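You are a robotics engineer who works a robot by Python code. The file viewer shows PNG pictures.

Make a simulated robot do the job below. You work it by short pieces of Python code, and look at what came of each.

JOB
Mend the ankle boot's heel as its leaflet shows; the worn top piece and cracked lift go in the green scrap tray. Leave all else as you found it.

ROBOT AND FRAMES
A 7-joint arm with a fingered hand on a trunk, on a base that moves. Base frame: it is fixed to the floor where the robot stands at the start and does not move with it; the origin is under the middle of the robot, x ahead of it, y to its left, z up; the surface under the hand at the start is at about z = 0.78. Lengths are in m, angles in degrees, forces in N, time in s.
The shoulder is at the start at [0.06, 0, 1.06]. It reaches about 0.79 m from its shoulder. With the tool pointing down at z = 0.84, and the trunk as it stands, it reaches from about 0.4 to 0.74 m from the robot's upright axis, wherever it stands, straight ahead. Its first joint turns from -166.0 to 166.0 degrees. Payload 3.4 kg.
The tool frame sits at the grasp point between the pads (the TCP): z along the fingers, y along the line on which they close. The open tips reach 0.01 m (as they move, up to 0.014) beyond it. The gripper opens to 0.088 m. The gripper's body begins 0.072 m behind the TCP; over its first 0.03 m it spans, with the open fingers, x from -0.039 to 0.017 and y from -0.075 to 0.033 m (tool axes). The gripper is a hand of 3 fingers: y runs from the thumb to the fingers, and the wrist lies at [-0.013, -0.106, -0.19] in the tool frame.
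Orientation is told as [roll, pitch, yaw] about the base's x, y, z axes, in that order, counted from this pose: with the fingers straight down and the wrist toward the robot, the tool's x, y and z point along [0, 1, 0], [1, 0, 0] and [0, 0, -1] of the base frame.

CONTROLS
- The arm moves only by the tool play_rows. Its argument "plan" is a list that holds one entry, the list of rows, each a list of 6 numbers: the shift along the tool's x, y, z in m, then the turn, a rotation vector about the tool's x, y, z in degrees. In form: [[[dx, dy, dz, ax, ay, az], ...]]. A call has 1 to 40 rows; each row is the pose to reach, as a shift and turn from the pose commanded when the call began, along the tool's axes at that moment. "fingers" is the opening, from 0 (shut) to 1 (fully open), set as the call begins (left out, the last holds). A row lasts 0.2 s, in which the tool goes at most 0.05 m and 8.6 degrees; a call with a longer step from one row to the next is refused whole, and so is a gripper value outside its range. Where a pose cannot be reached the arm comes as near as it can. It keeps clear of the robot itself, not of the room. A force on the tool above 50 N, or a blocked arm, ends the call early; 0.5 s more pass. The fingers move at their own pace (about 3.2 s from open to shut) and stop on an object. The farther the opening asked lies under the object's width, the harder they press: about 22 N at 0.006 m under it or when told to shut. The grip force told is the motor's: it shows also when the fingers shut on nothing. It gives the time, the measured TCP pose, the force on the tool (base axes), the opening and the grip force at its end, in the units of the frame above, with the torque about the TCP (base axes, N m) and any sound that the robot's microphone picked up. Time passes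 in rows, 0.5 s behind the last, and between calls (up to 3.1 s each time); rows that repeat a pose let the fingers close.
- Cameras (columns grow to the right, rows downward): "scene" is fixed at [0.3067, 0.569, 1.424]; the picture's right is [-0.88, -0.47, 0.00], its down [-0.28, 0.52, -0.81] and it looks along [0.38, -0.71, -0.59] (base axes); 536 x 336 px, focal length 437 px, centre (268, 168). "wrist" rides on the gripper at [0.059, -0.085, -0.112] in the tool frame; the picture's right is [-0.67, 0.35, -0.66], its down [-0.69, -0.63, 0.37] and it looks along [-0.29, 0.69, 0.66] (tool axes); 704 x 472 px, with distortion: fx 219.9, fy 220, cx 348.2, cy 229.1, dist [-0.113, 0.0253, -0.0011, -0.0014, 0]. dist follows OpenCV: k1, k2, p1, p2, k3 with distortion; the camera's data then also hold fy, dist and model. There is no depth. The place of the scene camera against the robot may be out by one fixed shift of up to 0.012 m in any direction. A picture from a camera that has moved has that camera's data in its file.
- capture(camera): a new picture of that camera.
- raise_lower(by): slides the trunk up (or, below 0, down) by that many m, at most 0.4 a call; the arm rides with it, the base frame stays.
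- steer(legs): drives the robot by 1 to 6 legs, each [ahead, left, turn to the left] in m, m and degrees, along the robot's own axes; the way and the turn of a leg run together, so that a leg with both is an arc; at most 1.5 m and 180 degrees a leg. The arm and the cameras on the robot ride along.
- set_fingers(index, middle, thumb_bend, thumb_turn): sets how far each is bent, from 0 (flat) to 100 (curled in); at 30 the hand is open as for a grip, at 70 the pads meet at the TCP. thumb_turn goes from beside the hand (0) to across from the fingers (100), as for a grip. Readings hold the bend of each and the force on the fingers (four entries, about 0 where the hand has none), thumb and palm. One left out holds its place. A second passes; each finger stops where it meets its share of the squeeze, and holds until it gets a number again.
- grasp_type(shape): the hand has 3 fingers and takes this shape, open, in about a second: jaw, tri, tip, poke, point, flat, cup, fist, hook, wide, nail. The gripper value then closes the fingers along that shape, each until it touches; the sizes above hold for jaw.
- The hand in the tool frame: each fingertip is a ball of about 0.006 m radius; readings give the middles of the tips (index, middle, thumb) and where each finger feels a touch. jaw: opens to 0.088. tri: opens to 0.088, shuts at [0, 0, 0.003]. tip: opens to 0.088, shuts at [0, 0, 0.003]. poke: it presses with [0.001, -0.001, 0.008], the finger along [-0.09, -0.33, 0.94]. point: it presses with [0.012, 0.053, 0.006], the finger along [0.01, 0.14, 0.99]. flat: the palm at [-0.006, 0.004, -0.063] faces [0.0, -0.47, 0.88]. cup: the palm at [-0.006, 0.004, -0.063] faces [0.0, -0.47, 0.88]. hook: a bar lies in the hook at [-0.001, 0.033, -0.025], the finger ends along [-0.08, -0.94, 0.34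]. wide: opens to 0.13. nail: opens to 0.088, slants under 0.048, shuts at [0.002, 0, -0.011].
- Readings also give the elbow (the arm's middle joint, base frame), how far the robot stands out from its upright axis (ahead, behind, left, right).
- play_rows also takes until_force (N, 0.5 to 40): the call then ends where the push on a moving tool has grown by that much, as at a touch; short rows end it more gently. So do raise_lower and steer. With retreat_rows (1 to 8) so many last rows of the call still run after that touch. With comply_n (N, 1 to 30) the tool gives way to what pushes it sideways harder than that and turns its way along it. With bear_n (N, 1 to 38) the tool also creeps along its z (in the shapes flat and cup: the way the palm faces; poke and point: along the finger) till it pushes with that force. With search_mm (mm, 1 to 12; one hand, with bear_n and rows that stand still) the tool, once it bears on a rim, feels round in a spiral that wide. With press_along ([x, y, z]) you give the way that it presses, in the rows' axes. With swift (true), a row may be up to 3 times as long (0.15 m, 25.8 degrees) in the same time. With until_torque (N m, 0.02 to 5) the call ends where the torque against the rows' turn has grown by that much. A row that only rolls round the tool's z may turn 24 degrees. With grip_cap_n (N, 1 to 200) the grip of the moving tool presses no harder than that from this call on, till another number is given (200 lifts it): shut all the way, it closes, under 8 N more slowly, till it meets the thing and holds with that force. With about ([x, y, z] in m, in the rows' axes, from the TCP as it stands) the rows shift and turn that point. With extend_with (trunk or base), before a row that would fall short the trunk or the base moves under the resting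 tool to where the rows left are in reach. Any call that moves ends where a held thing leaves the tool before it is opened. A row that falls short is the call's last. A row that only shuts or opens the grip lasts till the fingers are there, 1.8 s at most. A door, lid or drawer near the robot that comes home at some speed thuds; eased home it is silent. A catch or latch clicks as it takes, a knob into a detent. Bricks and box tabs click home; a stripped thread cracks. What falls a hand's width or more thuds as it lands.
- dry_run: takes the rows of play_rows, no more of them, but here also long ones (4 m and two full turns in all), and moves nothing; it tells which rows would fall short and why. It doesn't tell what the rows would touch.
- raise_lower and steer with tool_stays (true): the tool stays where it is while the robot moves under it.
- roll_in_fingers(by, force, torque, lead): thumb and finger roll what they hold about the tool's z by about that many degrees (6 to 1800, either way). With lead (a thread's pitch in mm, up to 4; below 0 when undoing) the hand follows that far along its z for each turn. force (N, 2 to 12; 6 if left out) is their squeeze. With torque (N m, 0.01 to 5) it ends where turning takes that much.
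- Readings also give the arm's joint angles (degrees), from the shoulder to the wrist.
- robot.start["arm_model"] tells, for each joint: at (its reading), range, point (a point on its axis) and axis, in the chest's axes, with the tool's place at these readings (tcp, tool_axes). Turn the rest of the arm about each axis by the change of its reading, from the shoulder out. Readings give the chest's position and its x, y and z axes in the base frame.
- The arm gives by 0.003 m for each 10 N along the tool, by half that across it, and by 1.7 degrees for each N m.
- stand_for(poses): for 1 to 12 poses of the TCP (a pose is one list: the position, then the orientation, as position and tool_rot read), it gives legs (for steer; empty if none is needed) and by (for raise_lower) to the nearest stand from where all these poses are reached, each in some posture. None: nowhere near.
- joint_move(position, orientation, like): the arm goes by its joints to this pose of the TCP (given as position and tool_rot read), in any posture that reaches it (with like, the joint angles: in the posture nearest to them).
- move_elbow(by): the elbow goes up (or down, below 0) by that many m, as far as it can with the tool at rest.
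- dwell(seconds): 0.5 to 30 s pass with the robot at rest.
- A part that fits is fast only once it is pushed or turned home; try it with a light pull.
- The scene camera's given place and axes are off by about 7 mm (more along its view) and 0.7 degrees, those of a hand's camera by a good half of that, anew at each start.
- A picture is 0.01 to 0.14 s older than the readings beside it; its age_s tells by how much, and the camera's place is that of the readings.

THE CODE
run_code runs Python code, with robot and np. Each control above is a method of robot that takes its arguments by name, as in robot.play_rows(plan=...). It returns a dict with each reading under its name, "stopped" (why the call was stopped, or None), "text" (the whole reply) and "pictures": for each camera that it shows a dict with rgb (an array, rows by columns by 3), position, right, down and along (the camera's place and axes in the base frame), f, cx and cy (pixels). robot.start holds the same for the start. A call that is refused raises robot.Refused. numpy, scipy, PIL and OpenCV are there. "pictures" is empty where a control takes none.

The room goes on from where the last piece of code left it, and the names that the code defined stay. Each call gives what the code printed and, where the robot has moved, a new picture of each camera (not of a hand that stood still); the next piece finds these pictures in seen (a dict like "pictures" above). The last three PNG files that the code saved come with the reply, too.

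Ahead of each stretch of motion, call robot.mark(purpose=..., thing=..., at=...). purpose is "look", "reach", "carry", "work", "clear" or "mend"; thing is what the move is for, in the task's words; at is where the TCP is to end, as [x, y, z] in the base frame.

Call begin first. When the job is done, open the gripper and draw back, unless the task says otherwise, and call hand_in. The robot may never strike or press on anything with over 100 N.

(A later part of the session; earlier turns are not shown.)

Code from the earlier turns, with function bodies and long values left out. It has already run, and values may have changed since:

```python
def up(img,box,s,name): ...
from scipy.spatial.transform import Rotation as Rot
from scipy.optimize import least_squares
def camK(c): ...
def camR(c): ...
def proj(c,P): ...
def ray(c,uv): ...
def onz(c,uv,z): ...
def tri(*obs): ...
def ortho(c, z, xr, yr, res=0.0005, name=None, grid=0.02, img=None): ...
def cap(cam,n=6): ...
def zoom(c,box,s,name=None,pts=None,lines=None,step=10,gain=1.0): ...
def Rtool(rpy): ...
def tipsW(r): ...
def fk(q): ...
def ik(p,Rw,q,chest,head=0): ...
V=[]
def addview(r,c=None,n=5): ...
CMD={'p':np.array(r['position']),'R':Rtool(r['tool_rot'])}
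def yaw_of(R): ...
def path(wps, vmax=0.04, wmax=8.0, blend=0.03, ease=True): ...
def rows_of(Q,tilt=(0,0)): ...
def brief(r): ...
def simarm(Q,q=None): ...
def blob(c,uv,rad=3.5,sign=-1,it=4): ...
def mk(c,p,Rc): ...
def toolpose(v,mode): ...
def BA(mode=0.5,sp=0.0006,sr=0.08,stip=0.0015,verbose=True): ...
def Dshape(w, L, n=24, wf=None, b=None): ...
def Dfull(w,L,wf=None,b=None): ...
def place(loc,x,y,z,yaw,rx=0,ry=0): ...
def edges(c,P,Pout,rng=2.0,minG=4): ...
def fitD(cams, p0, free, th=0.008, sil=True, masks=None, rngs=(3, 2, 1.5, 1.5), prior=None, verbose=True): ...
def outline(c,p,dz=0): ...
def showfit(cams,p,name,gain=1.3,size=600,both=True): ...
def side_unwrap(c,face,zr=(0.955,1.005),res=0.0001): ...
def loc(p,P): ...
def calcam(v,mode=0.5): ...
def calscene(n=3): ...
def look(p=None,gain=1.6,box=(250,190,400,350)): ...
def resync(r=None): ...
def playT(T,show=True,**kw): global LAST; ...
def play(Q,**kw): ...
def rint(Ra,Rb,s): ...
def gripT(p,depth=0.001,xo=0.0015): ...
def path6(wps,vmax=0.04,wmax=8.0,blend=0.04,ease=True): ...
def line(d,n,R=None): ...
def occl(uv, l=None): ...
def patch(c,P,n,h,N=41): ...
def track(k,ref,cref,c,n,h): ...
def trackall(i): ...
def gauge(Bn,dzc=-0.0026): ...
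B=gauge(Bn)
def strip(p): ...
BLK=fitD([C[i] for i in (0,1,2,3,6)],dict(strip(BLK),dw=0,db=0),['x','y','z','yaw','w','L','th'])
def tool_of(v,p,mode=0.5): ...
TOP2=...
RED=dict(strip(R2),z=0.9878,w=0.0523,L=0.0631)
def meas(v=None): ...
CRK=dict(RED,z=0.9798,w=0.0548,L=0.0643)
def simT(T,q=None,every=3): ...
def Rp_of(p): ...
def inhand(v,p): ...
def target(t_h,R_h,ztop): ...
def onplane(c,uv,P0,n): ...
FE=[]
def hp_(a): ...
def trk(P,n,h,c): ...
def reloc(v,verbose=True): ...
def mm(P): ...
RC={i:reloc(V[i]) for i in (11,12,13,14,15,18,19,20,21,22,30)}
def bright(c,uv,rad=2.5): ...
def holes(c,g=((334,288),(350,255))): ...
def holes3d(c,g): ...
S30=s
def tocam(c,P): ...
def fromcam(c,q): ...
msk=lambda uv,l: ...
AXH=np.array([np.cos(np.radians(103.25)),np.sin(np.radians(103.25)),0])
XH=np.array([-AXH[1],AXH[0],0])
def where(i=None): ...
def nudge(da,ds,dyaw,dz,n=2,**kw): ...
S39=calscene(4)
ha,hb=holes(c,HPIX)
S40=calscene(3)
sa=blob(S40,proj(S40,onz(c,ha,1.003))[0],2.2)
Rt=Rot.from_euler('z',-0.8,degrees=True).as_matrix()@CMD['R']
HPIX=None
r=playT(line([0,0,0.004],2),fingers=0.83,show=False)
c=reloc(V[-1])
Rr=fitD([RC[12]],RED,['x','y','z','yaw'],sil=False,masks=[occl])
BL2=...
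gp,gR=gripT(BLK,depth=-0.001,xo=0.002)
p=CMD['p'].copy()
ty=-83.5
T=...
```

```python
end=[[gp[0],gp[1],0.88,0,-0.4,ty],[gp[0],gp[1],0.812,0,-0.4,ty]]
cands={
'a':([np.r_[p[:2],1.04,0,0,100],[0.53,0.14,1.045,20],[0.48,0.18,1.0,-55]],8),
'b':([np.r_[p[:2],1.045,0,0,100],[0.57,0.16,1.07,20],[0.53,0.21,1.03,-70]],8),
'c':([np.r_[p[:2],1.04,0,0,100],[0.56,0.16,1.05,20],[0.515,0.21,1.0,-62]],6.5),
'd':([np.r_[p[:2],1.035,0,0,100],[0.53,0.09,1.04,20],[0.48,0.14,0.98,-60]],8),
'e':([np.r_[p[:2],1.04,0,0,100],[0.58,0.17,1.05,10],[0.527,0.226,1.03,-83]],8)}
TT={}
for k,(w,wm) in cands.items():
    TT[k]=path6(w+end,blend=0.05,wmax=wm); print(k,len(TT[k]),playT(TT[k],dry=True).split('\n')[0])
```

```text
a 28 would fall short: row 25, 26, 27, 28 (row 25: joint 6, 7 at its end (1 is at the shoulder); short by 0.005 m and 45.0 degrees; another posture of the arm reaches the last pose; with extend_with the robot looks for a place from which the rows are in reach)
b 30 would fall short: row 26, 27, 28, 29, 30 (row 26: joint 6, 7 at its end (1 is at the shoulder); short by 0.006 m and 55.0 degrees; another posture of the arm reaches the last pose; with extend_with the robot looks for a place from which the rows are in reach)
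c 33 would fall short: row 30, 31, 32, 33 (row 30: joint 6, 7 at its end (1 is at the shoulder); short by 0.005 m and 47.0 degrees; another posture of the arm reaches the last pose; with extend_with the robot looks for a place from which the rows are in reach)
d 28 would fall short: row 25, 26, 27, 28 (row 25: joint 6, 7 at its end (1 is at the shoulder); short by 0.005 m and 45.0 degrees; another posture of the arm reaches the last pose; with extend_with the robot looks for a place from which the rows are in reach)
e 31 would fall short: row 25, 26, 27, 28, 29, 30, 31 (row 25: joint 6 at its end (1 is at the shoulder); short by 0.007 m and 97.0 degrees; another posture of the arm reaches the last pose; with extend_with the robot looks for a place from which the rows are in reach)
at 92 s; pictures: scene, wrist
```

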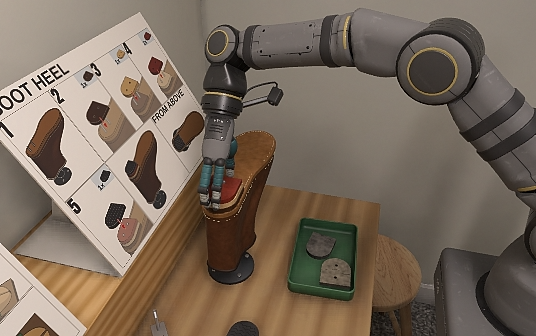

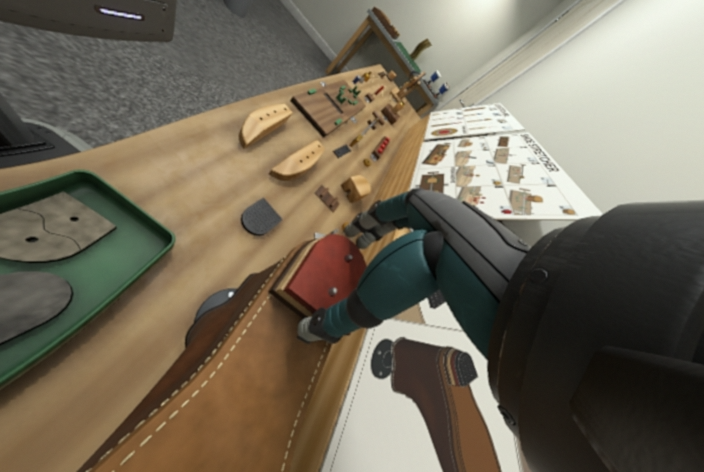

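```python
T=path6([np.r_[p[:2],1.04,0,0,100],[0.56,0.16,1.05,20],[0.515,0.21,1.0,-58],[gp[0],gp[1],0.89,0,-0.3,-74],[gp[0],gp[1],0.825,0,-0.3,-74.5]],blend=0.05)
txt=playT(T,dry=True); print(len(T),txt); assert txt.startswith('every')
robot.mark(purpose='reach',thing='new top piece',at=[float(x) for x in gp])
r=playT(T); addview(r); c=calcam(V[-1]); S_RED=calscene(5)
BLK=dict(strip(BL2),w=0.0499,L=0.0618,th=0.0086)
Bn_=fitD([c],BLK,['x','y','z','yaw'],sil=True,masks=[occl],rngs=(4,3,2,1.5)); print(tool_of(V[-1],Bn_)); showfit([c],Bn_,'a.png',size=800,gain=1.5)
zoom(S_RED,(185,135,265,225),11,'b.png',gain=1.3)
```

```text
27 every row is in reach
fingertips at the last pose, as now bent (base frame): [[0.544, 0.188, 0.823], [0.529, 0.185, 0.823], [0.517, 0.27, 0.824]]
stopped: None
t: 98.0
position: [0.5271, 0.2278, 0.8281]
tool_rot: [0.0, 0.0, -74.7]
force: [-0.5, 1.2, -0.4]
ft_torque: [-0.01, -0.02, -0.01]
grip_width: 0.0737
grip_force: 0.0
bend: [37.0, 37.0, 37.0, 99.0]
finger forces: [0.1, 0.1, 0.1, 0.0, 0.0, 0.1]
fingertips: [[0.0055, 0.0436, 0.0034], [-0.0096, 0.0428, 0.0032], [-0.0009, -0.044, 0.003]]
joint angles: [-16.8, 44.3, 10.9, 93.9, -45.2, 67.8, 140.9]
joints allow a turn about the tool's z of: [90.0, -360.0]
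chest position: [0.0862, 0.041, 1.0582]
meas-cmd [-0.0003  0.0004  0.0031] [ 0.   0.3 -0.2]
view 44 cam in tool [ 0.0591 -0.0852 -0.1104] [-0.2843  0.6951  0.6603] [-0.6709  0.3478 -0.655 ]
{'dw': 0.0, 'db': 0.0, 'rx': 0.0, 'ry': 0.0, 'th': 0.0086, 'x': 0.5217, 'y': 0.2564, 'z': 0.788, 'yaw': -83.4862, 'w': 0.0499, 'L': 0.0618} rms 0.12 42
[ 0.0021 -0.0291  0.0393]
at 98 s; pictures: scene, wrist, a.png, b.png
```

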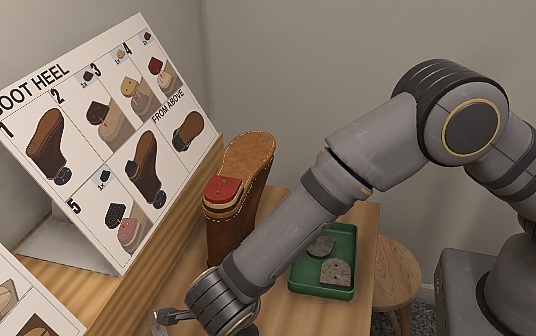

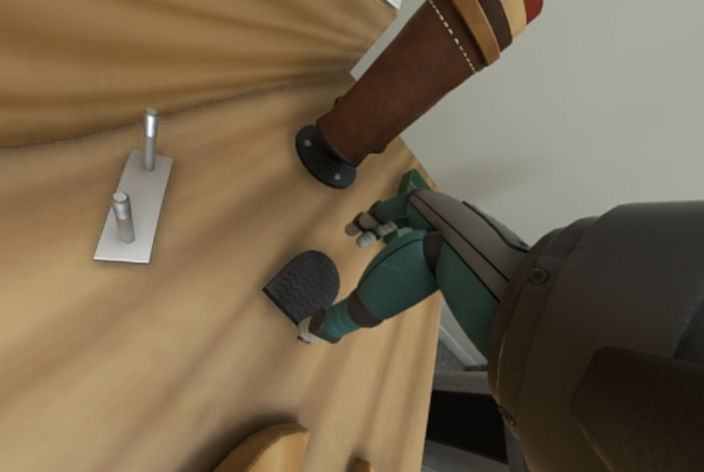

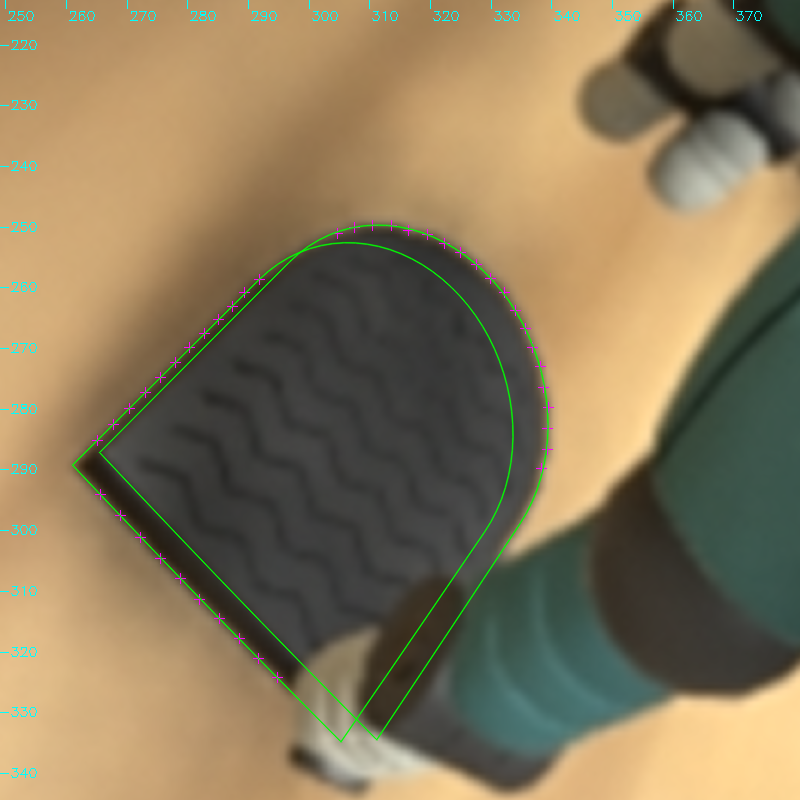

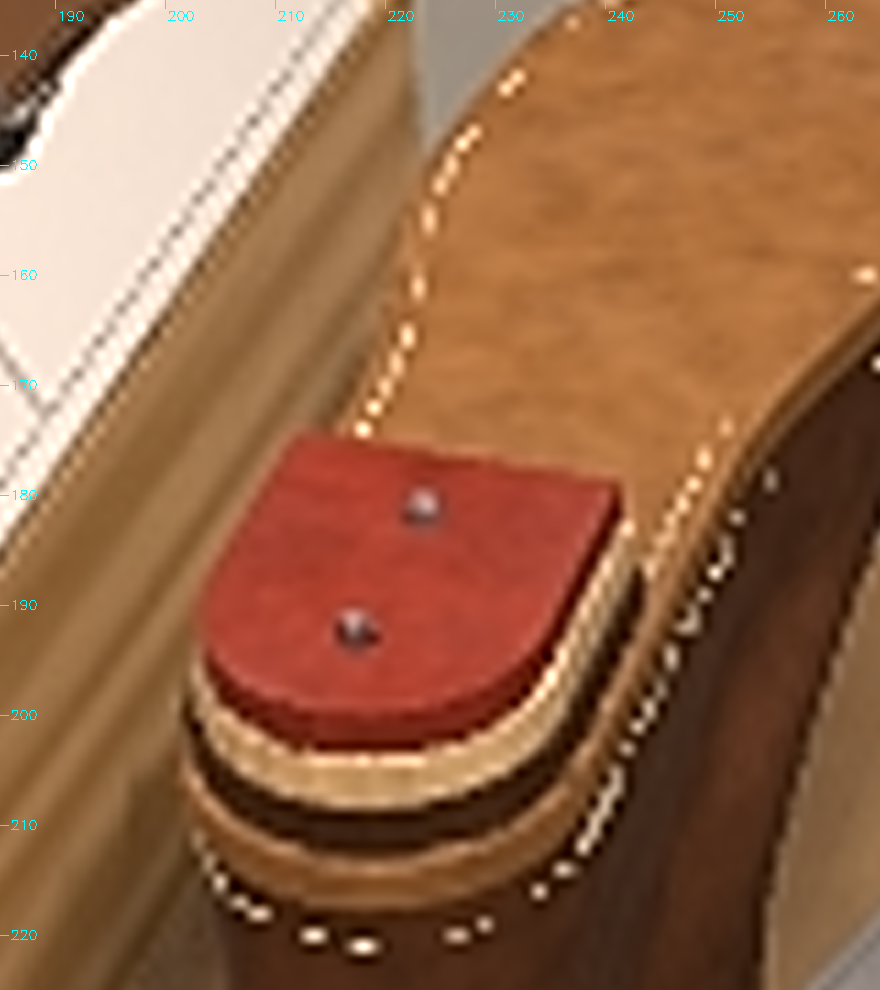

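```python
gp,gR=gripT(Bn_,depth=0,xo=0.002); mp,mR=meas(); d=gp-mp; d[2]=0
p=CMD['p'].copy(); Ra=CMD['R'].copy(); Rt=Rtool([0,-0.7,-83.3])
T=[(p+d*s+[0,0,-0.026*s],rint(Ra,Rt,min(1,s*1.2))) for s in (0.2,0.5,0.8,1)]
r=playT(T,fingers=0.81,show=False); addview(r); c=calcam(V[-1])
Bn_=fitD([c],BLK,['x','y','z','yaw'],sil=True,masks=[occl],rngs=(3,2,1.5)); t=tool_of(V[-1],Bn_); print(t,r['tool_rot']); I_BLK_HOV=len(V)-1; BLK_HOV=Bn_
sh=CMD['R']@np.array([t[0]+0.002,t[1]+0.0305,0]); sh[2]=0; print(sh); assert np.linalg.norm(sh)<0.004
p=CMD['p']+sh
r=playT([(p+[0,0,-z],Rt) for z in (0.003,0.007,0.010,0.012,0.0135,0.015,0.016)],until_force=8); addview(r); c=calcam(V[-1])
Bn_=fitD([c],BLK,['x','y','z','yaw'],sil=True,masks=[occl],rngs=(3,2,1.5)); print(tool_of(V[-1],Bn_)); showfit([c],Bn_,'a.png',size=800,gain=1.5)
```

```text
meas-cmd [0.0006 0.0015 0.0012] [ 0.1  0.4 -0.2]
view 45 cam in tool [ 0.0598 -0.0845 -0.1121] [-0.2896  0.6924  0.661 ] [-0.6686  0.3479 -0.6574]
{'dw': 0.0, 'db': 0.0, 'rx': 0.0, 'ry': 0.0, 'th': 0.0086, 'x': 0.5218, 'y': 0.2584, 'z': 0.7882, 'yaw': -83.5978, 'w': 0.0499, 'L': 0.0618} rms 0.1 32
[-0.0026 -0.0313  0.012 ] [0.1, -0.3, -83.5]
[-0.0007  0.0008  0.    ]
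stopped: stopped in row 7: the force on the tool changed by as much as was asked; the commanded pose now lies on the row's line, as far along as the tool got
t: 101.3
position: [0.5265, 0.2278, 0.7903]
tool_rot: [-0.1, -0.6, -83.4]
force: [-1.1, 0.6, 3.2]
ft_torque: [-0.15, 0.04, -0.03]
grip_width: 0.0714
grip_force: 0.0
bend: [38.0, 38.0, 37.0, 98.0]
finger forces: [0.0, 3.4, 0.0, 0.1, 0.0, 0.0]
fingertips: [[0.0054, 0.0419, 0.0024], [-0.0093, 0.0412, 0.0032], [0.0001, -0.0428, 0.0031]]
touch: [-, [-0.0078, 0.0433, 0.0096], -]
joint angles: [-17.9, 52.5, 9.1, 87.1, -41.5, 69.7, 146.5]
joints allow a turn about the tool's z of: [80.0, -360.0]
chest position: [0.0848, 0.0401, 1.0578]
stopped in row 7: the force on the tool changed by as much as was asked; the commanded pose now lies on the row's line, as far along as the tool got
meas-cmd [-0.      0.0008  0.0073] [-0.1  0.1 -0.1]
view 46 cam in tool [ 0.0585 -0.0843 -0.113 ] [-0.288   0.6914  0.6627] [-0.672   0.347  -0.6542]
{'dw': 0.0, 'db': 0.0, 'rx': 0.0, 'ry': 0.0, 'th': 0.0086, 'x': 0.5212, 'y': 0.2574, 'z': 0.7884, 'yaw': -83.378, 'w': 0.0499, 'L': 0.0618} rms 0.09 22
[-0.0015 -0.0301  0.002 ]
at 101 s; pictures: scene, wrist, a.png
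```

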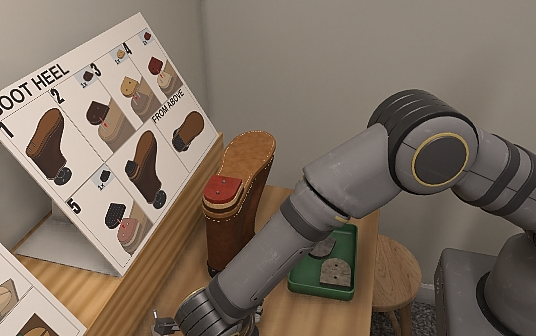

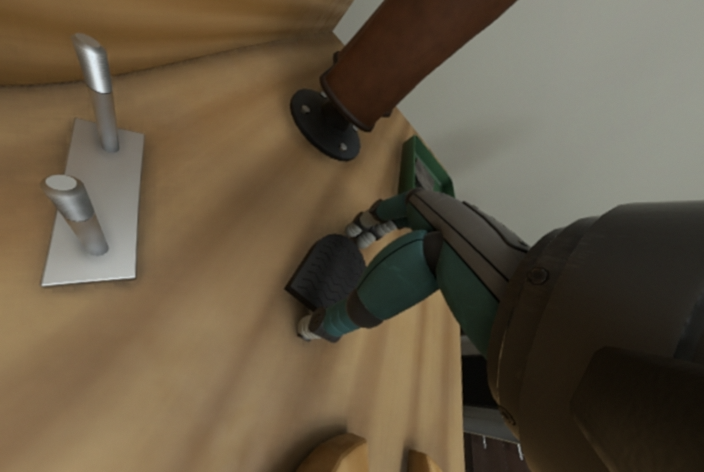

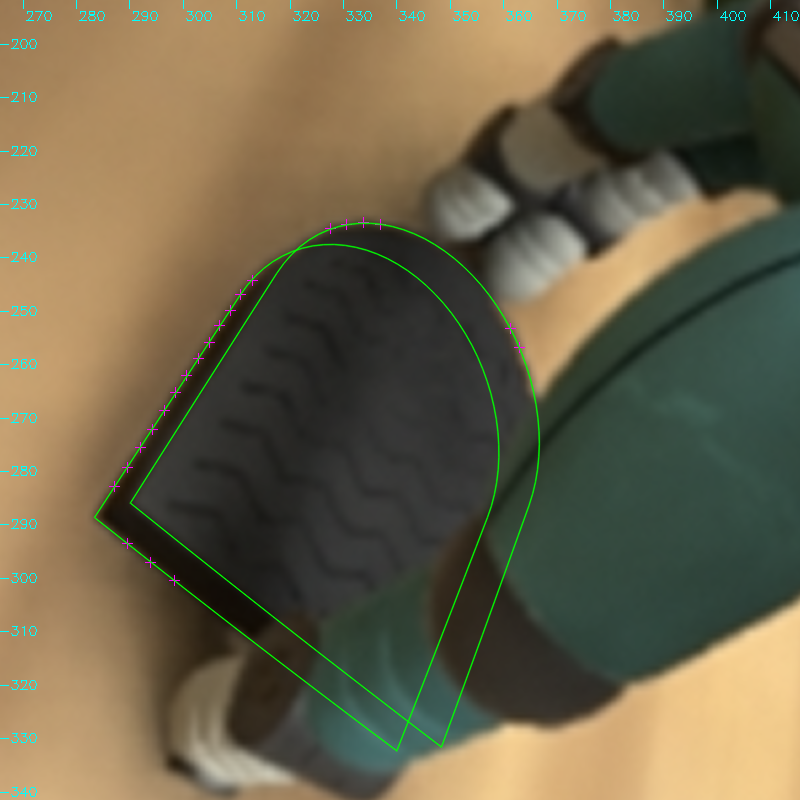

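```python
Rt=CMD['R']@Rot.from_euler('x',-0.3,degrees=True).as_matrix(); p=CMD['p']+[0,0,-0.0015]
r=playT([(p,Rt)]*4,fingers=0.56,grip_cap_n=12); addview(r,n=10); I_BLK_TABLE=len(V)-1; c=calcam(V[-1])
Bt=fitD([c],BLK,['x','y','z','yaw'],sil=True,masks=[occl],rngs=(3,2,1.5)); print(tool_of(V[-1],Bt)); showfit([c],Bt,'b.png',size=800,gain=2.2)
assert r['grip_force']>8 and r['grip_width']>0.053
robot.mark(purpose='carry',thing='new top piece',at=[0.618,0.123,1.01])
r=playT([(p+[0,0,z],Rt) for z in (0.003,0.006,0.011,0.017)]); addview(r,n=10)
zoom(V[-1],(260,200,400,350),6,'a.png',gain=2.2,lines=[outline(c,Bt),outline(c,Bt,-0.0086)])
```

```text
stopped: None
t: 102.6
position: [0.5275, 0.2275, 0.7897]
tool_rot: [0.0, -0.5, -83.4]
force: [0.2, -0.8, 7.0]
mean force: [0.07, -0.45, 5.64]
ft_torque: [-0.02, 0.05, 0.06]
grip_width: 0.0567
grip_force: 11.9
bend: [45.0, 45.0, 44.0, 99.0]
finger forces: [7.3, 5.4, 0.0, 0.0, 12.5, 0.0]
fingertips: [[0.0059, 0.0328, 0.004], [-0.0105, 0.0342, 0.0025], [0.001, -0.0348, 0.0028]]
touch: [[0.0045, 0.03, 0.0042], [-0.0086, 0.032, 0.0068], [0.0006, -0.0328, 0.0037]]
joint angles: [-17.9, 52.6, 9.1, 87.0, -41.5, 69.7, 146.6]
joints allow a turn about the tool's z of: [80.0, -360.0]
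chest position: [0.0848, 0.04, 1.0579]
meas-cmd [ 0.001  -0.0003  0.0009] [ 0.1     0.4    -0.0005]
view 47 cam in tool [ 0.0583 -0.0849 -0.1126] [-0.2874  0.6939  0.6602] [-0.6706  0.3464 -0.6559]
{'dw': 0.0, 'db': 0.0, 'rx': 0.0, 'ry': 0.0, 'th': 0.0086, 'x': 0.5212, 'y': 0.2574, 'z': 0.7878, 'yaw': -82.8233, 'w': 0.0499, 'L': 0.0618} rms 0.13 22
[-0.0024 -0.0305  0.002 ]
stopped: None
t: 103.9
position: [0.527, 0.2282, 0.804]
tool_rot: [-0.1, -0.6, -83.4]
force: [0.3, 0.6, 0.1]
ft_torque: [0.0, 0.0, 0.01]
grip_width: 0.0556
grip_force: 12.2
bend: [45.0, 45.0, 44.0, 99.0]
finger forces: [8.0, 3.4, 0.0, 0.0, 11.2, 0.0]
fingertips: [[0.0053, 0.0337, 0.0031], [-0.0105, 0.0342, 0.0025], [0.001, -0.0348, 0.0028]]
touch: [[0.0057, 0.0305, 0.0027], [-0.0076, 0.0297, 0.0029], [0.0007, -0.031, 0.0024]]
joint angles: [-17.8, 50.3, 9.2, 87.9, -40.9, 70.9, 145.6]
joints allow a turn about the tool's z of: [80.0, -360.0]
chest position: [0.0851, 0.0401, 1.0579]
meas-cmd [ 0.0005  0.0004 -0.0018] [ 0.      0.3    -0.0005]
view 48 cam in tool [ 0.0583 -0.0844 -0.1118] [-0.288   0.6922  0.6616] [-0.671   0.347  -0.6552]
at 104 s; pictures: scene, wrist, b.png, a.png
```

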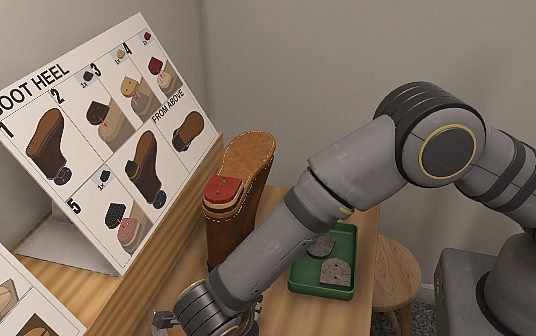

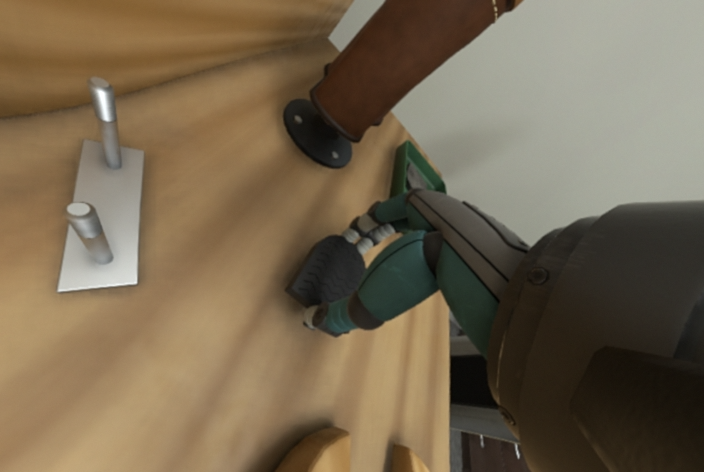

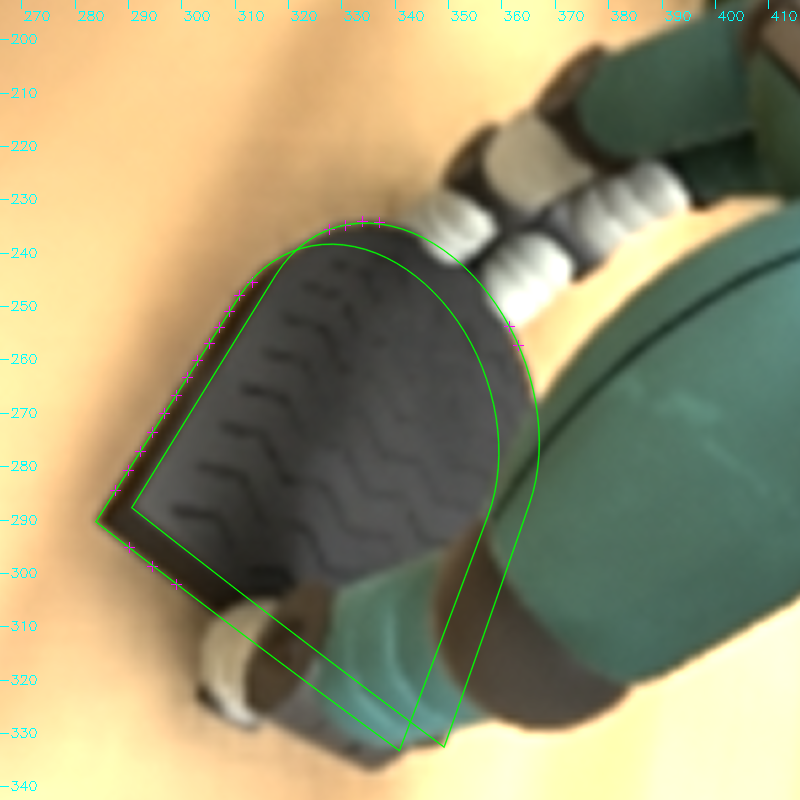

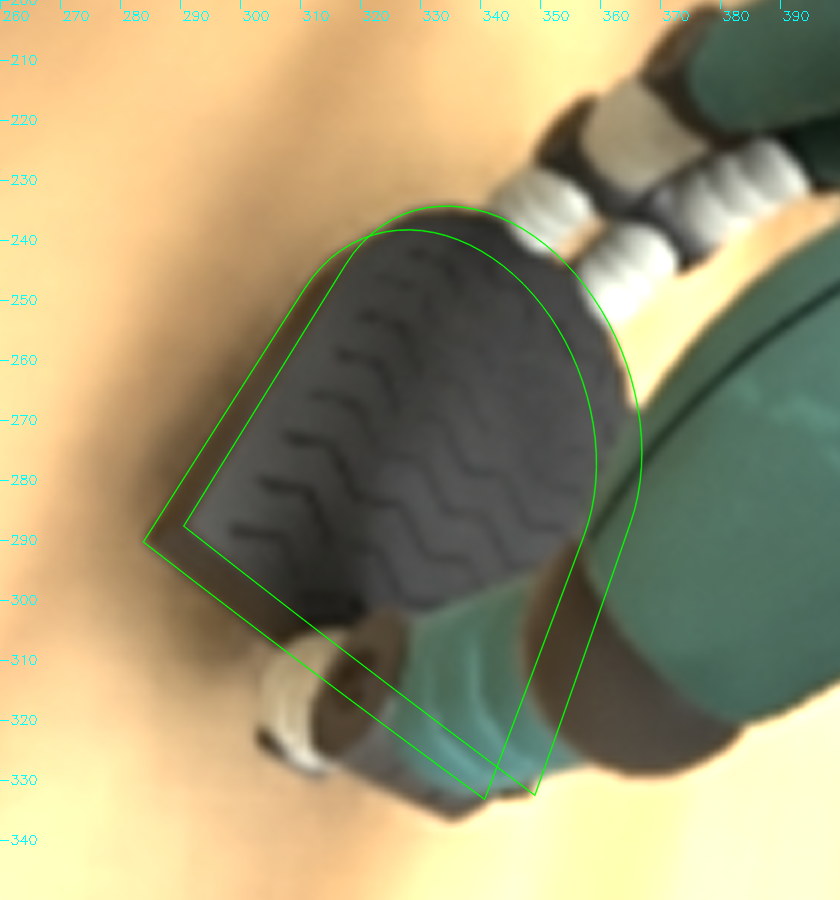

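```python
t_h,R_h=inhand(V[I_BLK_TABLE],Bt)
hp,hR=target(t_h,R_h,0.992+0.009+0.006); hp=hp+[-0.0005,0.0018,0]; e=yaw_of(hR)+[0,0.3,0.4]; print(hp,e)
p=CMD['p'].copy()
T=path6([[p[0],p[1],0.90,-80],[0.515,0.21,1.005,-55],[0.56,0.16,1.05,20],np.r_[hp[:2],1.042,e],np.r_[hp,e]],blend=0.05,vmax=0.035,wmax=7.5)
k=next(i for i,(a,b) in enumerate(T) if yaw_of(b)[2]>-72)+1; print(len(T),k,T[k-1][0])
robot.mark(purpose='carry',thing='new top piece',at=[float(x) for x in hp])
r=playT(T[:k],show=False); assert not r['stopped']
txt=playT(T[k:],dry=True); print(txt); assert txt.startswith('every')
r=playT(T[k:]); addview(r,n=12); c,s=look(gain=2.0); S49=s
```

```text
[0.6179 0.1235 1.0093] [ -0.0097  -0.2392 103.0096]
30 5 [0.5219 0.2207 0.9413]
meas-cmd [ 0.0005 -0.0011 -0.0028] [ 0.1003  0.0031 -0.3077]
every row is in reach
fingertips at the last pose, as now bent (base frame): [[0.606, 0.152, 1.004], [0.621, 0.157, 1.005], [0.626, 0.087, 1.004]]
stopped: None
t: 111.1
position: [0.6181, 0.1208, 1.0077]
tool_rot: [0.1, -0.6, 102.8]
force: [0.2, 0.3, -0.1]
ft_torque: [0.0, -0.03, -0.03]
grip_width: 0.0561
grip_force: 11.5
bend: [45.0, 45.0, 44.0, 99.0]
finger forces: [8.0, 4.3, 0.1, 0.1, 11.9, 0.0]
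fingertips: [[0.0053, 0.0337, 0.0031], [-0.0091, 0.0325, 0.0026], [0.001, -0.0348, 0.0028]]
touch: [[0.005, 0.0292, 0.0025], [-0.0081, 0.031, 0.003], [-0.0001, -0.0323, 0.0032]]
joint angles: [16.2, 42.6, -1.4, 59.3, 36.6, 90.8, -110.7]
joints allow a turn about the tool's z of: [90.0, -20.0]
chest position: [0.0853, 0.0396, 1.0579]
meas-cmd [ 0.0002 -0.0027 -0.0016] [ 0.1097 -0.3608 -0.2096]
view 49 cam in tool [ 0.0588 -0.0852 -0.1129] [-0.2846  0.6937  0.6617] [-0.6706  0.3491 -0.6545]
tips in heel frame [[0.0635, 0.0075, 0.0075], [0.0621, -0.0068, 0.008], [-0.005, 0.0041, 0.0071]]
at 111 s; pictures: scene, wrist, a.png, b.png
```

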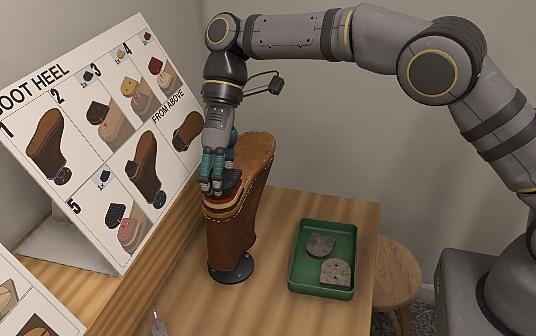

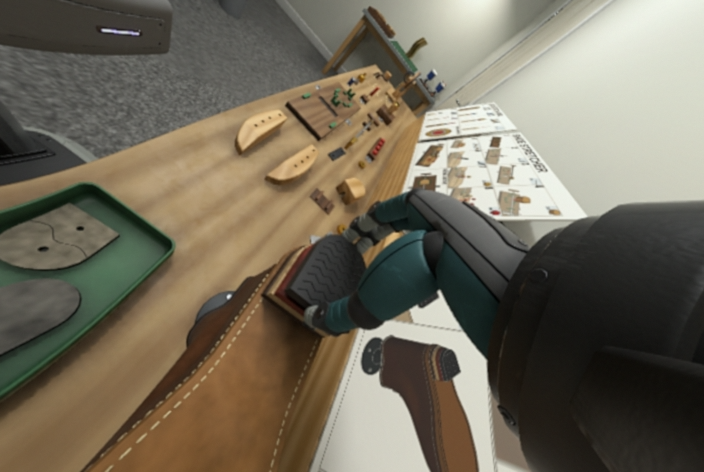

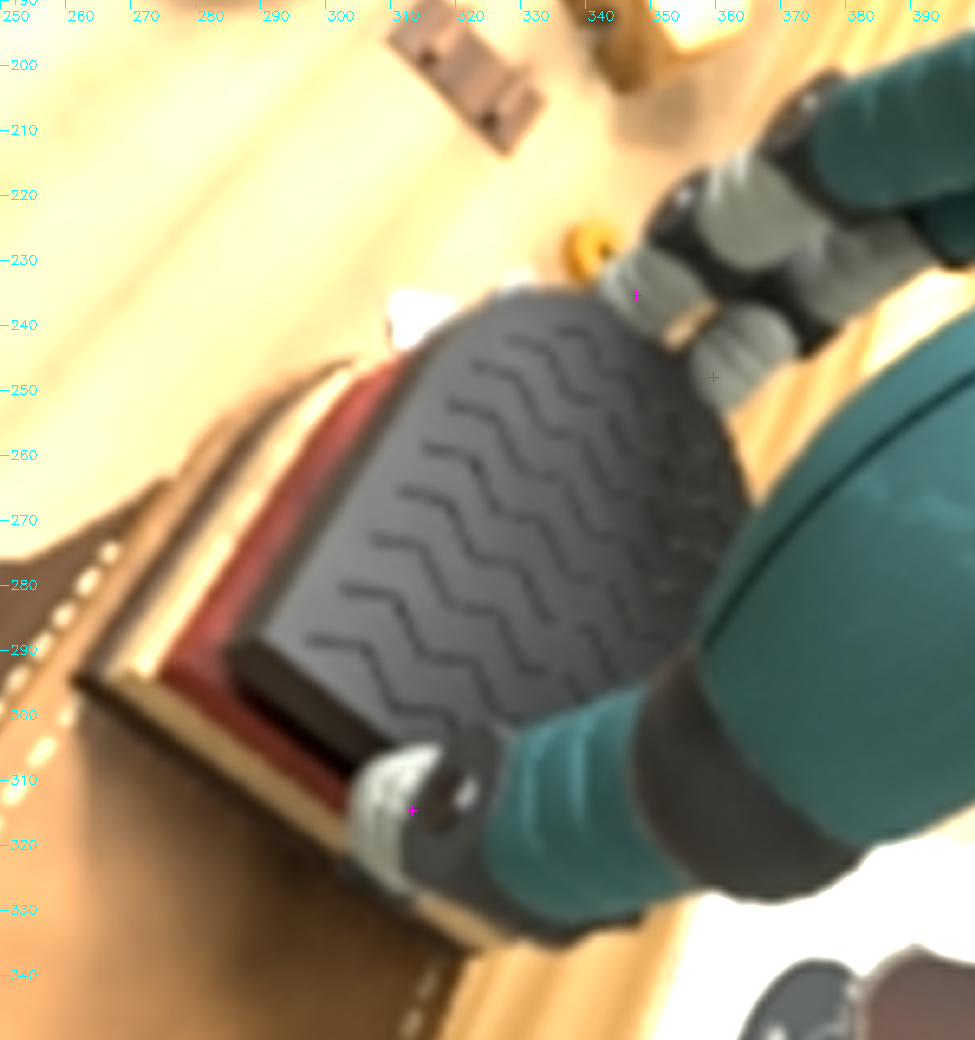

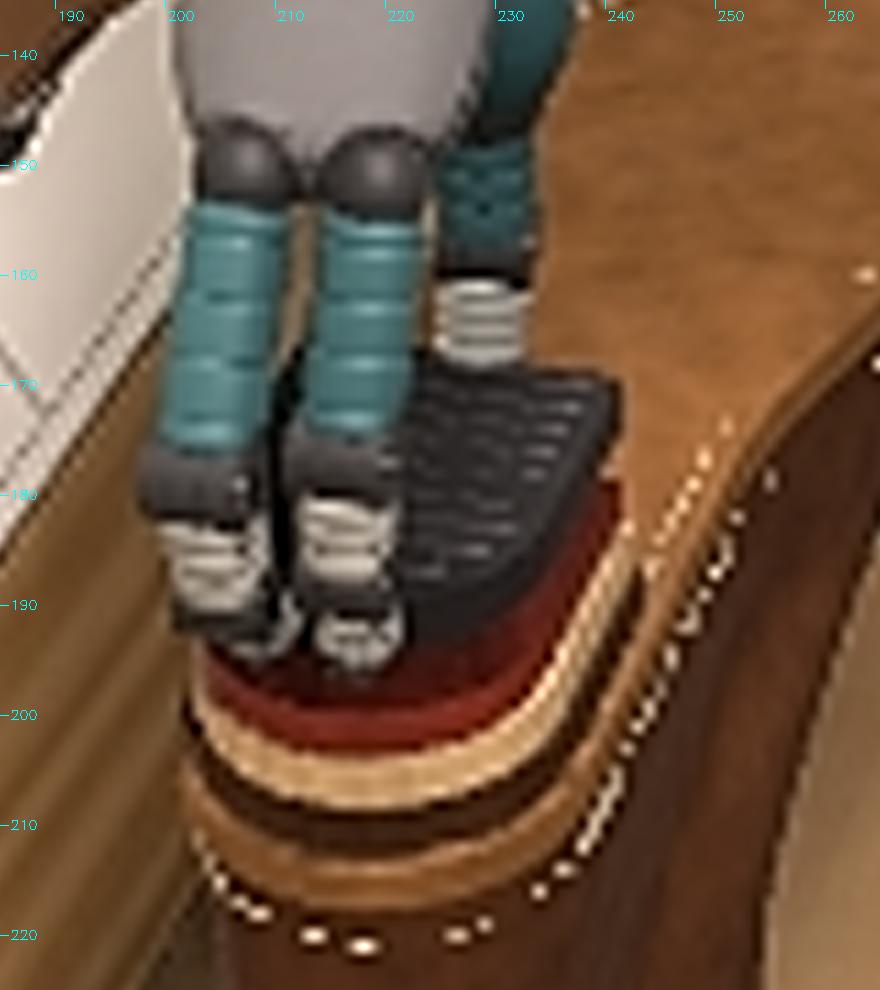

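```python
from scipy.ndimage import map_coordinates, gaussian_filter
FE=[f for f in FE]
for i in (2,3,4): RC[i]=reloc(V[i])
RC[49]=reloc(V[49]); RC[39]=reloc(V[39])
def segs(p):
    w,L=p['w'],p['L']; r_=w/2
    a=np.linspace(0.004,0.032,15); side=(np.c_[a,np.full_like(a,r_)],np.tile([0,1.],(15,1)))
    s=np.linspace(r_-0.003,0.011,10); br=(np.c_[np.zeros(10),s],np.tile([-1.,0],(10,1)))
    th=np.radians(np.r_[np.linspace(62,25,10),np.linspace(-30,-50,6)]); n=np.c_[np.cos(th),np.sin(th)]; arc=(n*r_+[L-r_,0],n)
    return side,br,arc
def find(c,p,sg,pol,rng=2.0,dz=0):
    P=place(sg[0],p['x'],p['y'],p['z']+dz,p['yaw'],p.get('rx',0),p.get('ry',0)); Po=place(sg[0]+sg[1]*0.0005,p['x'],p['y'],p['z']+dz,p['yaw'],p.get('rx',0),p.get('ry',0)); Pt=place(sg[0]+sg[1][:,::-1]*[1,-1]*0.0005,p['x'],p['y'],p['z']+dz,p['yaw'],p.get('rx',0),p.get('ry',0))
    uv=proj(c,P); t=proj(c,Pt)-uv; nr=np.c_[t[:,1],-t[:,0]]; nr/=np.linalg.norm(nr,axis=1)[:,None]; nr*=np.sign(((proj(c,Po)-uv)*nr).sum(1))[:,None]
    s=np.arange(-rng-.5,rng+.51,0.05); G=uv[:,None]+nr[:,None]*s[None,:,None]
    pr=map_coordinates(c['fl'].mean(2),[G[...,1],G[...,0]],order=3,prefilter=False); g=pol*(pr[:,20:]-pr[:,:-20]); ss=s[10:-10]; k=g.argmax(1)
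    ok=(k>0)&(k<len(ss)-1)&(g.max(1)>2)
    return uv+nr*ss[k][:,None],nr,ok
def fit2(c,p0,free,pols=(-1,-1,1),sc=None,scpol=1):
    p=dict(strip(p0))
    for rg in (3,2,1.5):
        S=[(c,sg,pol,0) for sg,pol in zip(segs(p),pols) if pol]
        if sc is not None:
            s=np.linspace(p['w']/2-0.004,0.013,8); S.append((sc,(np.c_[np.zeros(8),s],np.tile([-1.,0],(8,1))),scpol,0))
        E=[find(cc,p,sg,pol,rg,dz) for cc,sg,pol,dz in S]
        def f(x):
            q=dict(p); q.update(zip(free,x))
            return np.concatenate([((proj(cc,place(sg[0],q['x'],q['y'],q['z']+dz,q['yaw'],q.get('rx',0),q.get('ry',0)))-e)*nr).sum(1)[ok] for (cc,sg,pol,dz),(e,nr,ok) in zip(S,E)])
        s=least_squares(f,[p[k] for k in free],loss='soft_l1',f_scale=0.2,x_scale=[1 if k in('yaw','rx','ry') else 0.001 for k in free]); p.update(zip(free,s.x))
    H=place(np.array([[0.016,0],[0.046,0]]),p['x'],p['y'],p['z'],p['yaw'],p.get('rx',0),p.get('ry',0))
    print('holes',mm(H).tolist(),'yaw',round(p['yaw'],2),'rms',np.sqrt((s.fun**2).mean()).round(2),[int(e[2].sum()) for e in E]); return p
T0=dict(strip(TOP2),w=0.0499,L=0.0618,z=0.997)
fr=['x','y','z','yaw']
print('old'); 
for i in (2,3,4): fit2(RC[i],T0,fr,pols=(-1,-1,0),sc=B['C']['s']); fit2(RC[i],T0,fr)
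print('tan (holes seen at 13.92,.17 / 44.07,-.56 / 1007.0)'); fit2(RC[30],dict(CRK,z=1.007,y=CRK['y']-0.002),fr,pols=(-1,-1,0),sc=S30,scpol=-1)
print('red (15.53,.47 / 45.69,-.43 / 1007.7)'); fit2(RC[39],dict(RED,z=1.0077),fr,pols=(-1,-1,0),sc=S39); fit2(RC[39],dict(RED,z=1.0077),fr)
print('new'); N0=dict(T0,z=1.006,y=T0['y']-0.001); Na=fit2(RC[49],N0,fr,pols=(-1,-1,0),sc=S49); Nb=fit2(RC[49],N0,fr)
ct=calcam(V[I_BLK_TABLE]); H=place(np.array([[0.016,0],[0.046,0]]),Bt['x'],Bt['y'],Bt['z'],Bt['yaw']); print('from table',[mm(fromcam(RC[49],tocam(ct,h))).tolist() for h in H])
showfit([RC[49],S49],dict(Na,th=0.009),'a.png',size=800,gain=2)
```

```text
reloc n 25 med 0.049 d mm [ 0.65  1.19 -0.15] deg [-0.07 -0.02  0.02]
reloc n 32 med 0.041 d mm [-0.12  0.2   0.08] deg [-0.02 -0.09  0.01]
reloc n 32 med 0.051 d mm [-0.21  0.54 -0.78] deg [ 0.03 -0.07  0.03]
reloc n 32 med 0.039 d mm [ 0.    0.68 -0.69] deg [ 0.03 -0.05  0.03]
reloc n 32 med 0.05 d mm [-0.37  0.6  -0.76] deg [ 0.01 -0.06  0.03]
old
holes [[17.56, -0.86, 994.7], [47.56, -0.86, 994.7]] yaw 103.25 rms 0.43 [15, 10, 8]
holes [[16.87, -0.48, 996.69], [46.87, -0.59, 996.69]] yaw 103.03 rms 0.13 [15, 10, 14]
holes [[17.82, -0.76, 994.9], [47.82, -0.74, 994.9]] yaw 103.29 rms 0.43 [15, 10, 8]
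holes [[16.91, -0.14, 997.08], [46.91, -0.02, 997.08]] yaw 103.47 rms 0.34 [15, 10, 12]
holes [[17.69, -0.82, 995.1], [47.69, -0.84, 995.1]] yaw 103.2 rms 0.41 [15, 10, 7]
holes [[17.02, -0.2, 997.01], [47.01, 0.15, 997.01]] yaw 103.91 rms 0.57 [15, 10, 13]
tan (holes seen at 13.92,.17 / 44.07,-.56 / 1007.0)
holes [[14.08, -0.11, 1007.18], [44.08, -0.53, 1007.18]] yaw 102.44 rms 0.1 [15, 10, 8]
red (15.53,.47 / 45.69,-.43 / 1007.7)
holes [[15.66, 0.07, 1007.38], [45.65, -0.68, 1007.38]] yaw 101.81 rms 0.09 [15, 10, 8]
holes [[16.44, -0.31, 1006.04], [46.44, -0.82, 1006.04]] yaw 102.28 rms 0.27 [15, 10, 12]
new
holes [[14.9, 0.75, 1006.36], [44.9, 0.84, 1006.36]] yaw 103.41 rms 0.12 [15, 10, 8]
holes [[15.65, 0.4, 1005.13], [45.65, 0.78, 1005.13]] yaw 103.98 rms 0.27 [15, 10, 15]
from table [[15.86, 0.16, 1005.19], [45.86, 0.28, 1005.23]]
at 111 s; pictures: a.png
```

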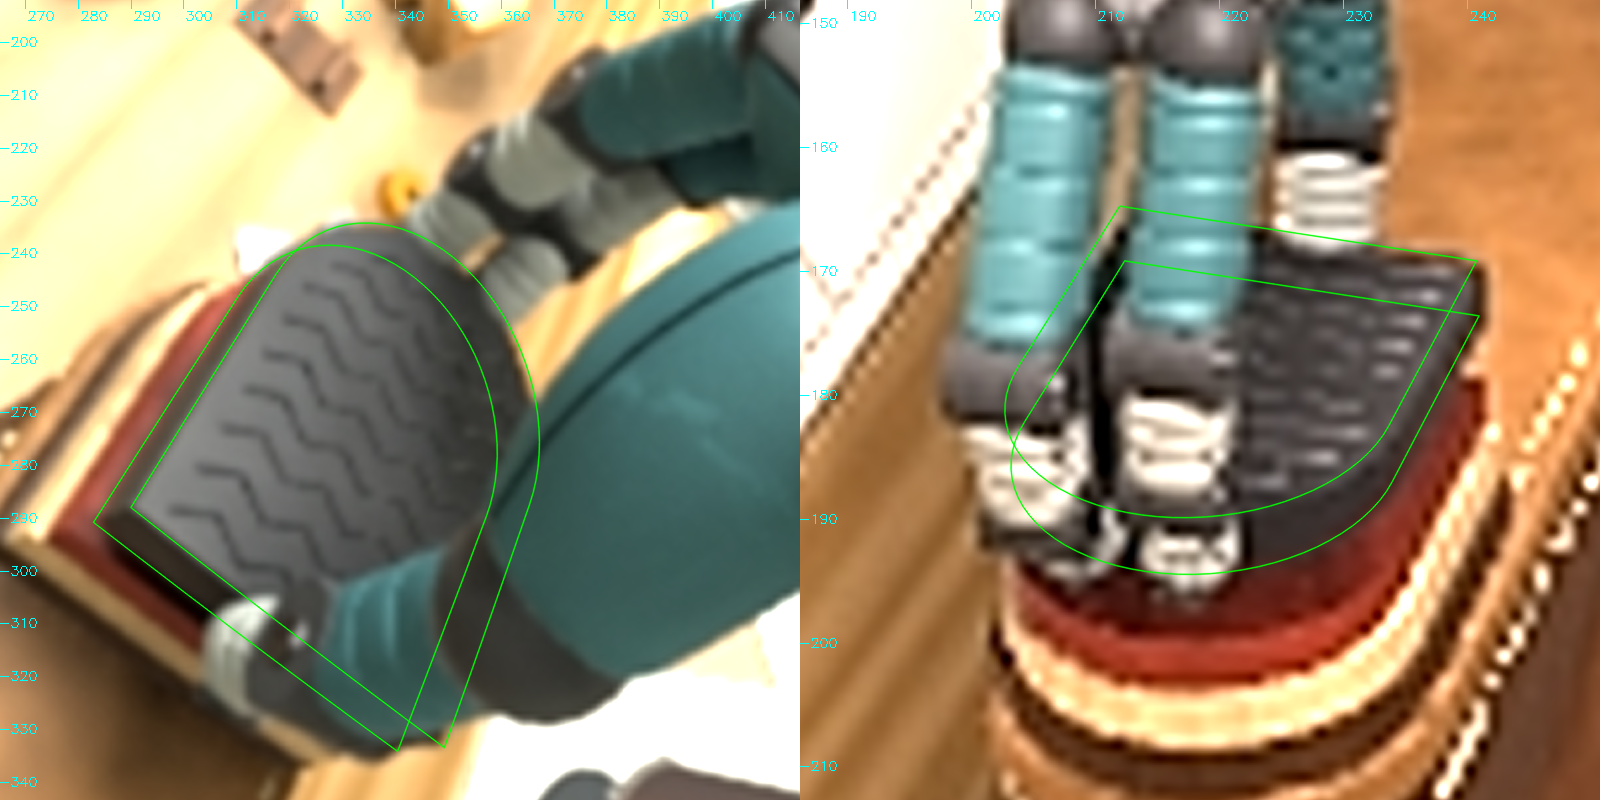

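```python
r=nudge(0.0015,-0.00095,-0.2,-0.0025); addview(r,n=10); c=reloc(V[-1]); s=calscene(4)
Na=fit2(c,dict(T0,z=1.004),fr,pols=(-1,-1,0),sc=s); Nb=fit2(c,dict(T0,z=1.003),fr)
```

```text
stopped: None
t: 111.9
position: [0.6191, 0.123, 1.0038]
tool_rot: [0.1, -0.5, 102.8]
force: [0.7, -0.9, -0.9]
ft_torque: [-0.01, 0.01, 0.0]
grip_width: 0.0561
grip_force: 12.4
bend: [45.0, 45.0, 44.0, 99.0]
finger forces: [7.9, 4.2, 0.1, 0.0, 11.9, 0.0]
fingertips: [[0.0053, 0.0337, 0.0031], [-0.0091, 0.0325, 0.0026], [0.001, -0.0348, 0.0028]]
touch: [[0.0048, 0.0302, 0.0034], [-0.0082, 0.0296, 0.0032], [-0.0003, -0.0326, 0.0028]]
joint angles: [16.0, 42.8, -1.4, 59.5, 36.6, 90.3, -110.8]
joints allow a turn about the tool's z of: [90.0, -30.0]
chest position: [0.0847, 0.0409, 1.0583]
meas-cmd [ 0.0006 -0.0021 -0.003 ] [ 0.1097 -0.2608 -0.0096]
view 50 cam in tool [ 0.06   -0.0847 -0.1127] [-0.2848  0.6947  0.6605] [-0.6707  0.3479 -0.6551]
reloc n 32 med 0.048 d mm [0.17 0.11 0.03] deg [ 0.05 -0.07 -0.02]
holes [[16.54, -0.29, 1003.25], [46.54, -0.24, 1003.25]] yaw 103.33 rms 0.12 [15, 10, 8]
holes [[17.34, -0.67, 1001.96], [47.33, -0.29, 1001.96]] yaw 103.96 rms 0.24 [15, 10, 15]
at 112 s; pictures: scene, wrist
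```

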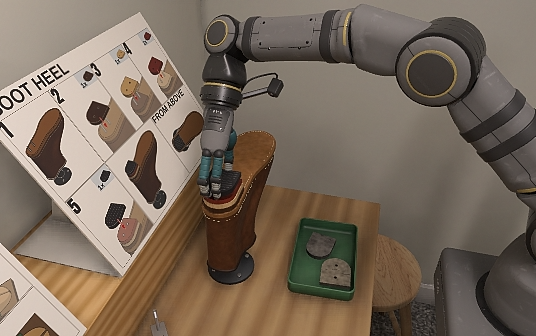

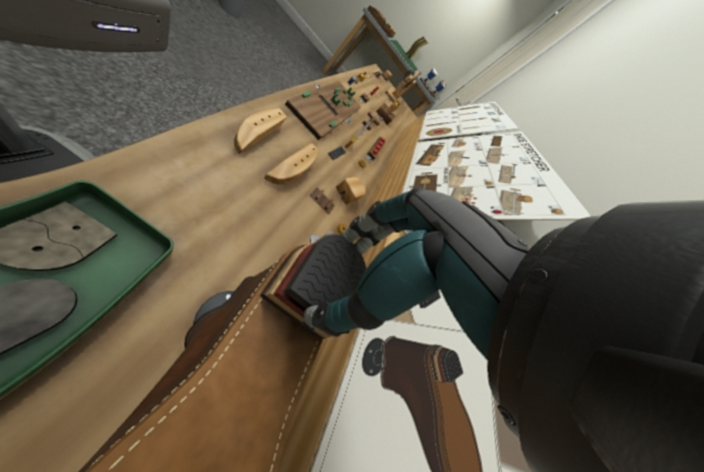

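```python
robot.mark(purpose='work',thing='new top piece',at=[0.619,0.123,0.998])
r=playT(line(-AXH*0.0002+[0,0,-0.009],9),until_force=6); addview(r,n=8); c=reloc(V[-1]); s=calscene(4)
zz=1.0028+c['position'][2]-1.1178
Na=fit2(c,dict(T0,z=r['position'][2]-0.002),fr,pols=(-1,-1,0),sc=s); Nb=fit2(c,dict(T0,z=r['position'][2]-0.002),fr); look(gain=1.8)
```

```text
stopped: None
t: 114.1
position: [0.6185, 0.1225, 0.9978]
tool_rot: [0.0, -0.6, 102.8]
force: [0.0, -1.3, 4.8]
ft_torque: [-0.02, -0.01, 0.01]
grip_width: 0.0558
grip_force: 11.9
bend: [46.0, 45.0, 44.0, 100.0]
finger forces: [8.1, 4.5, 0.0, 0.0, 12.7, 0.0]
fingertips: [[0.0053, 0.0337, 0.0031], [-0.0091, 0.0325, 0.0026], [0.001, -0.0348, 0.0028]]
touch: [[0.0047, 0.03, 0.0033], [-0.0079, 0.0297, 0.0031], [-0.0004, -0.0313, 0.0021]]
joint angles: [16.0, 43.1, -1.3, 60.4, 36.6, 89.3, -111.4]
joints allow a turn about the tool's z of: [90.0, -30.0]
chest position: [0.0843, 0.0407, 1.0584]
heard: snap
meas-cmd [-0.     -0.0024  0.    ] [ 0.0097 -0.3608 -0.0096]
view 51 cam in tool [ 0.058  -0.0853 -0.1136] [-0.2869  0.6943  0.6599] [-0.6689  0.348  -0.6569]
reloc n 31 med 0.048 d mm [-0.57  0.76 -0.85] deg [-0.03  0.02 -0.02]
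holes [[16.59, -0.25, 997.38], [46.59, -0.08, 997.38]] yaw 103.57 rms 0.09 [15, 10, 8]
holes [[16.87, -0.35, 997.04], [46.87, 0.01, 997.04]] yaw 103.93 rms 0.16 [15, 10, 14]
tips in heel frame [[0.0651, 0.0067, -0.0024], [0.0637, -0.0076, -0.0019], [-0.0035, 0.0034, -0.0028]]
at 114 s; pictures: scene, wrist, a.png, b.png
```

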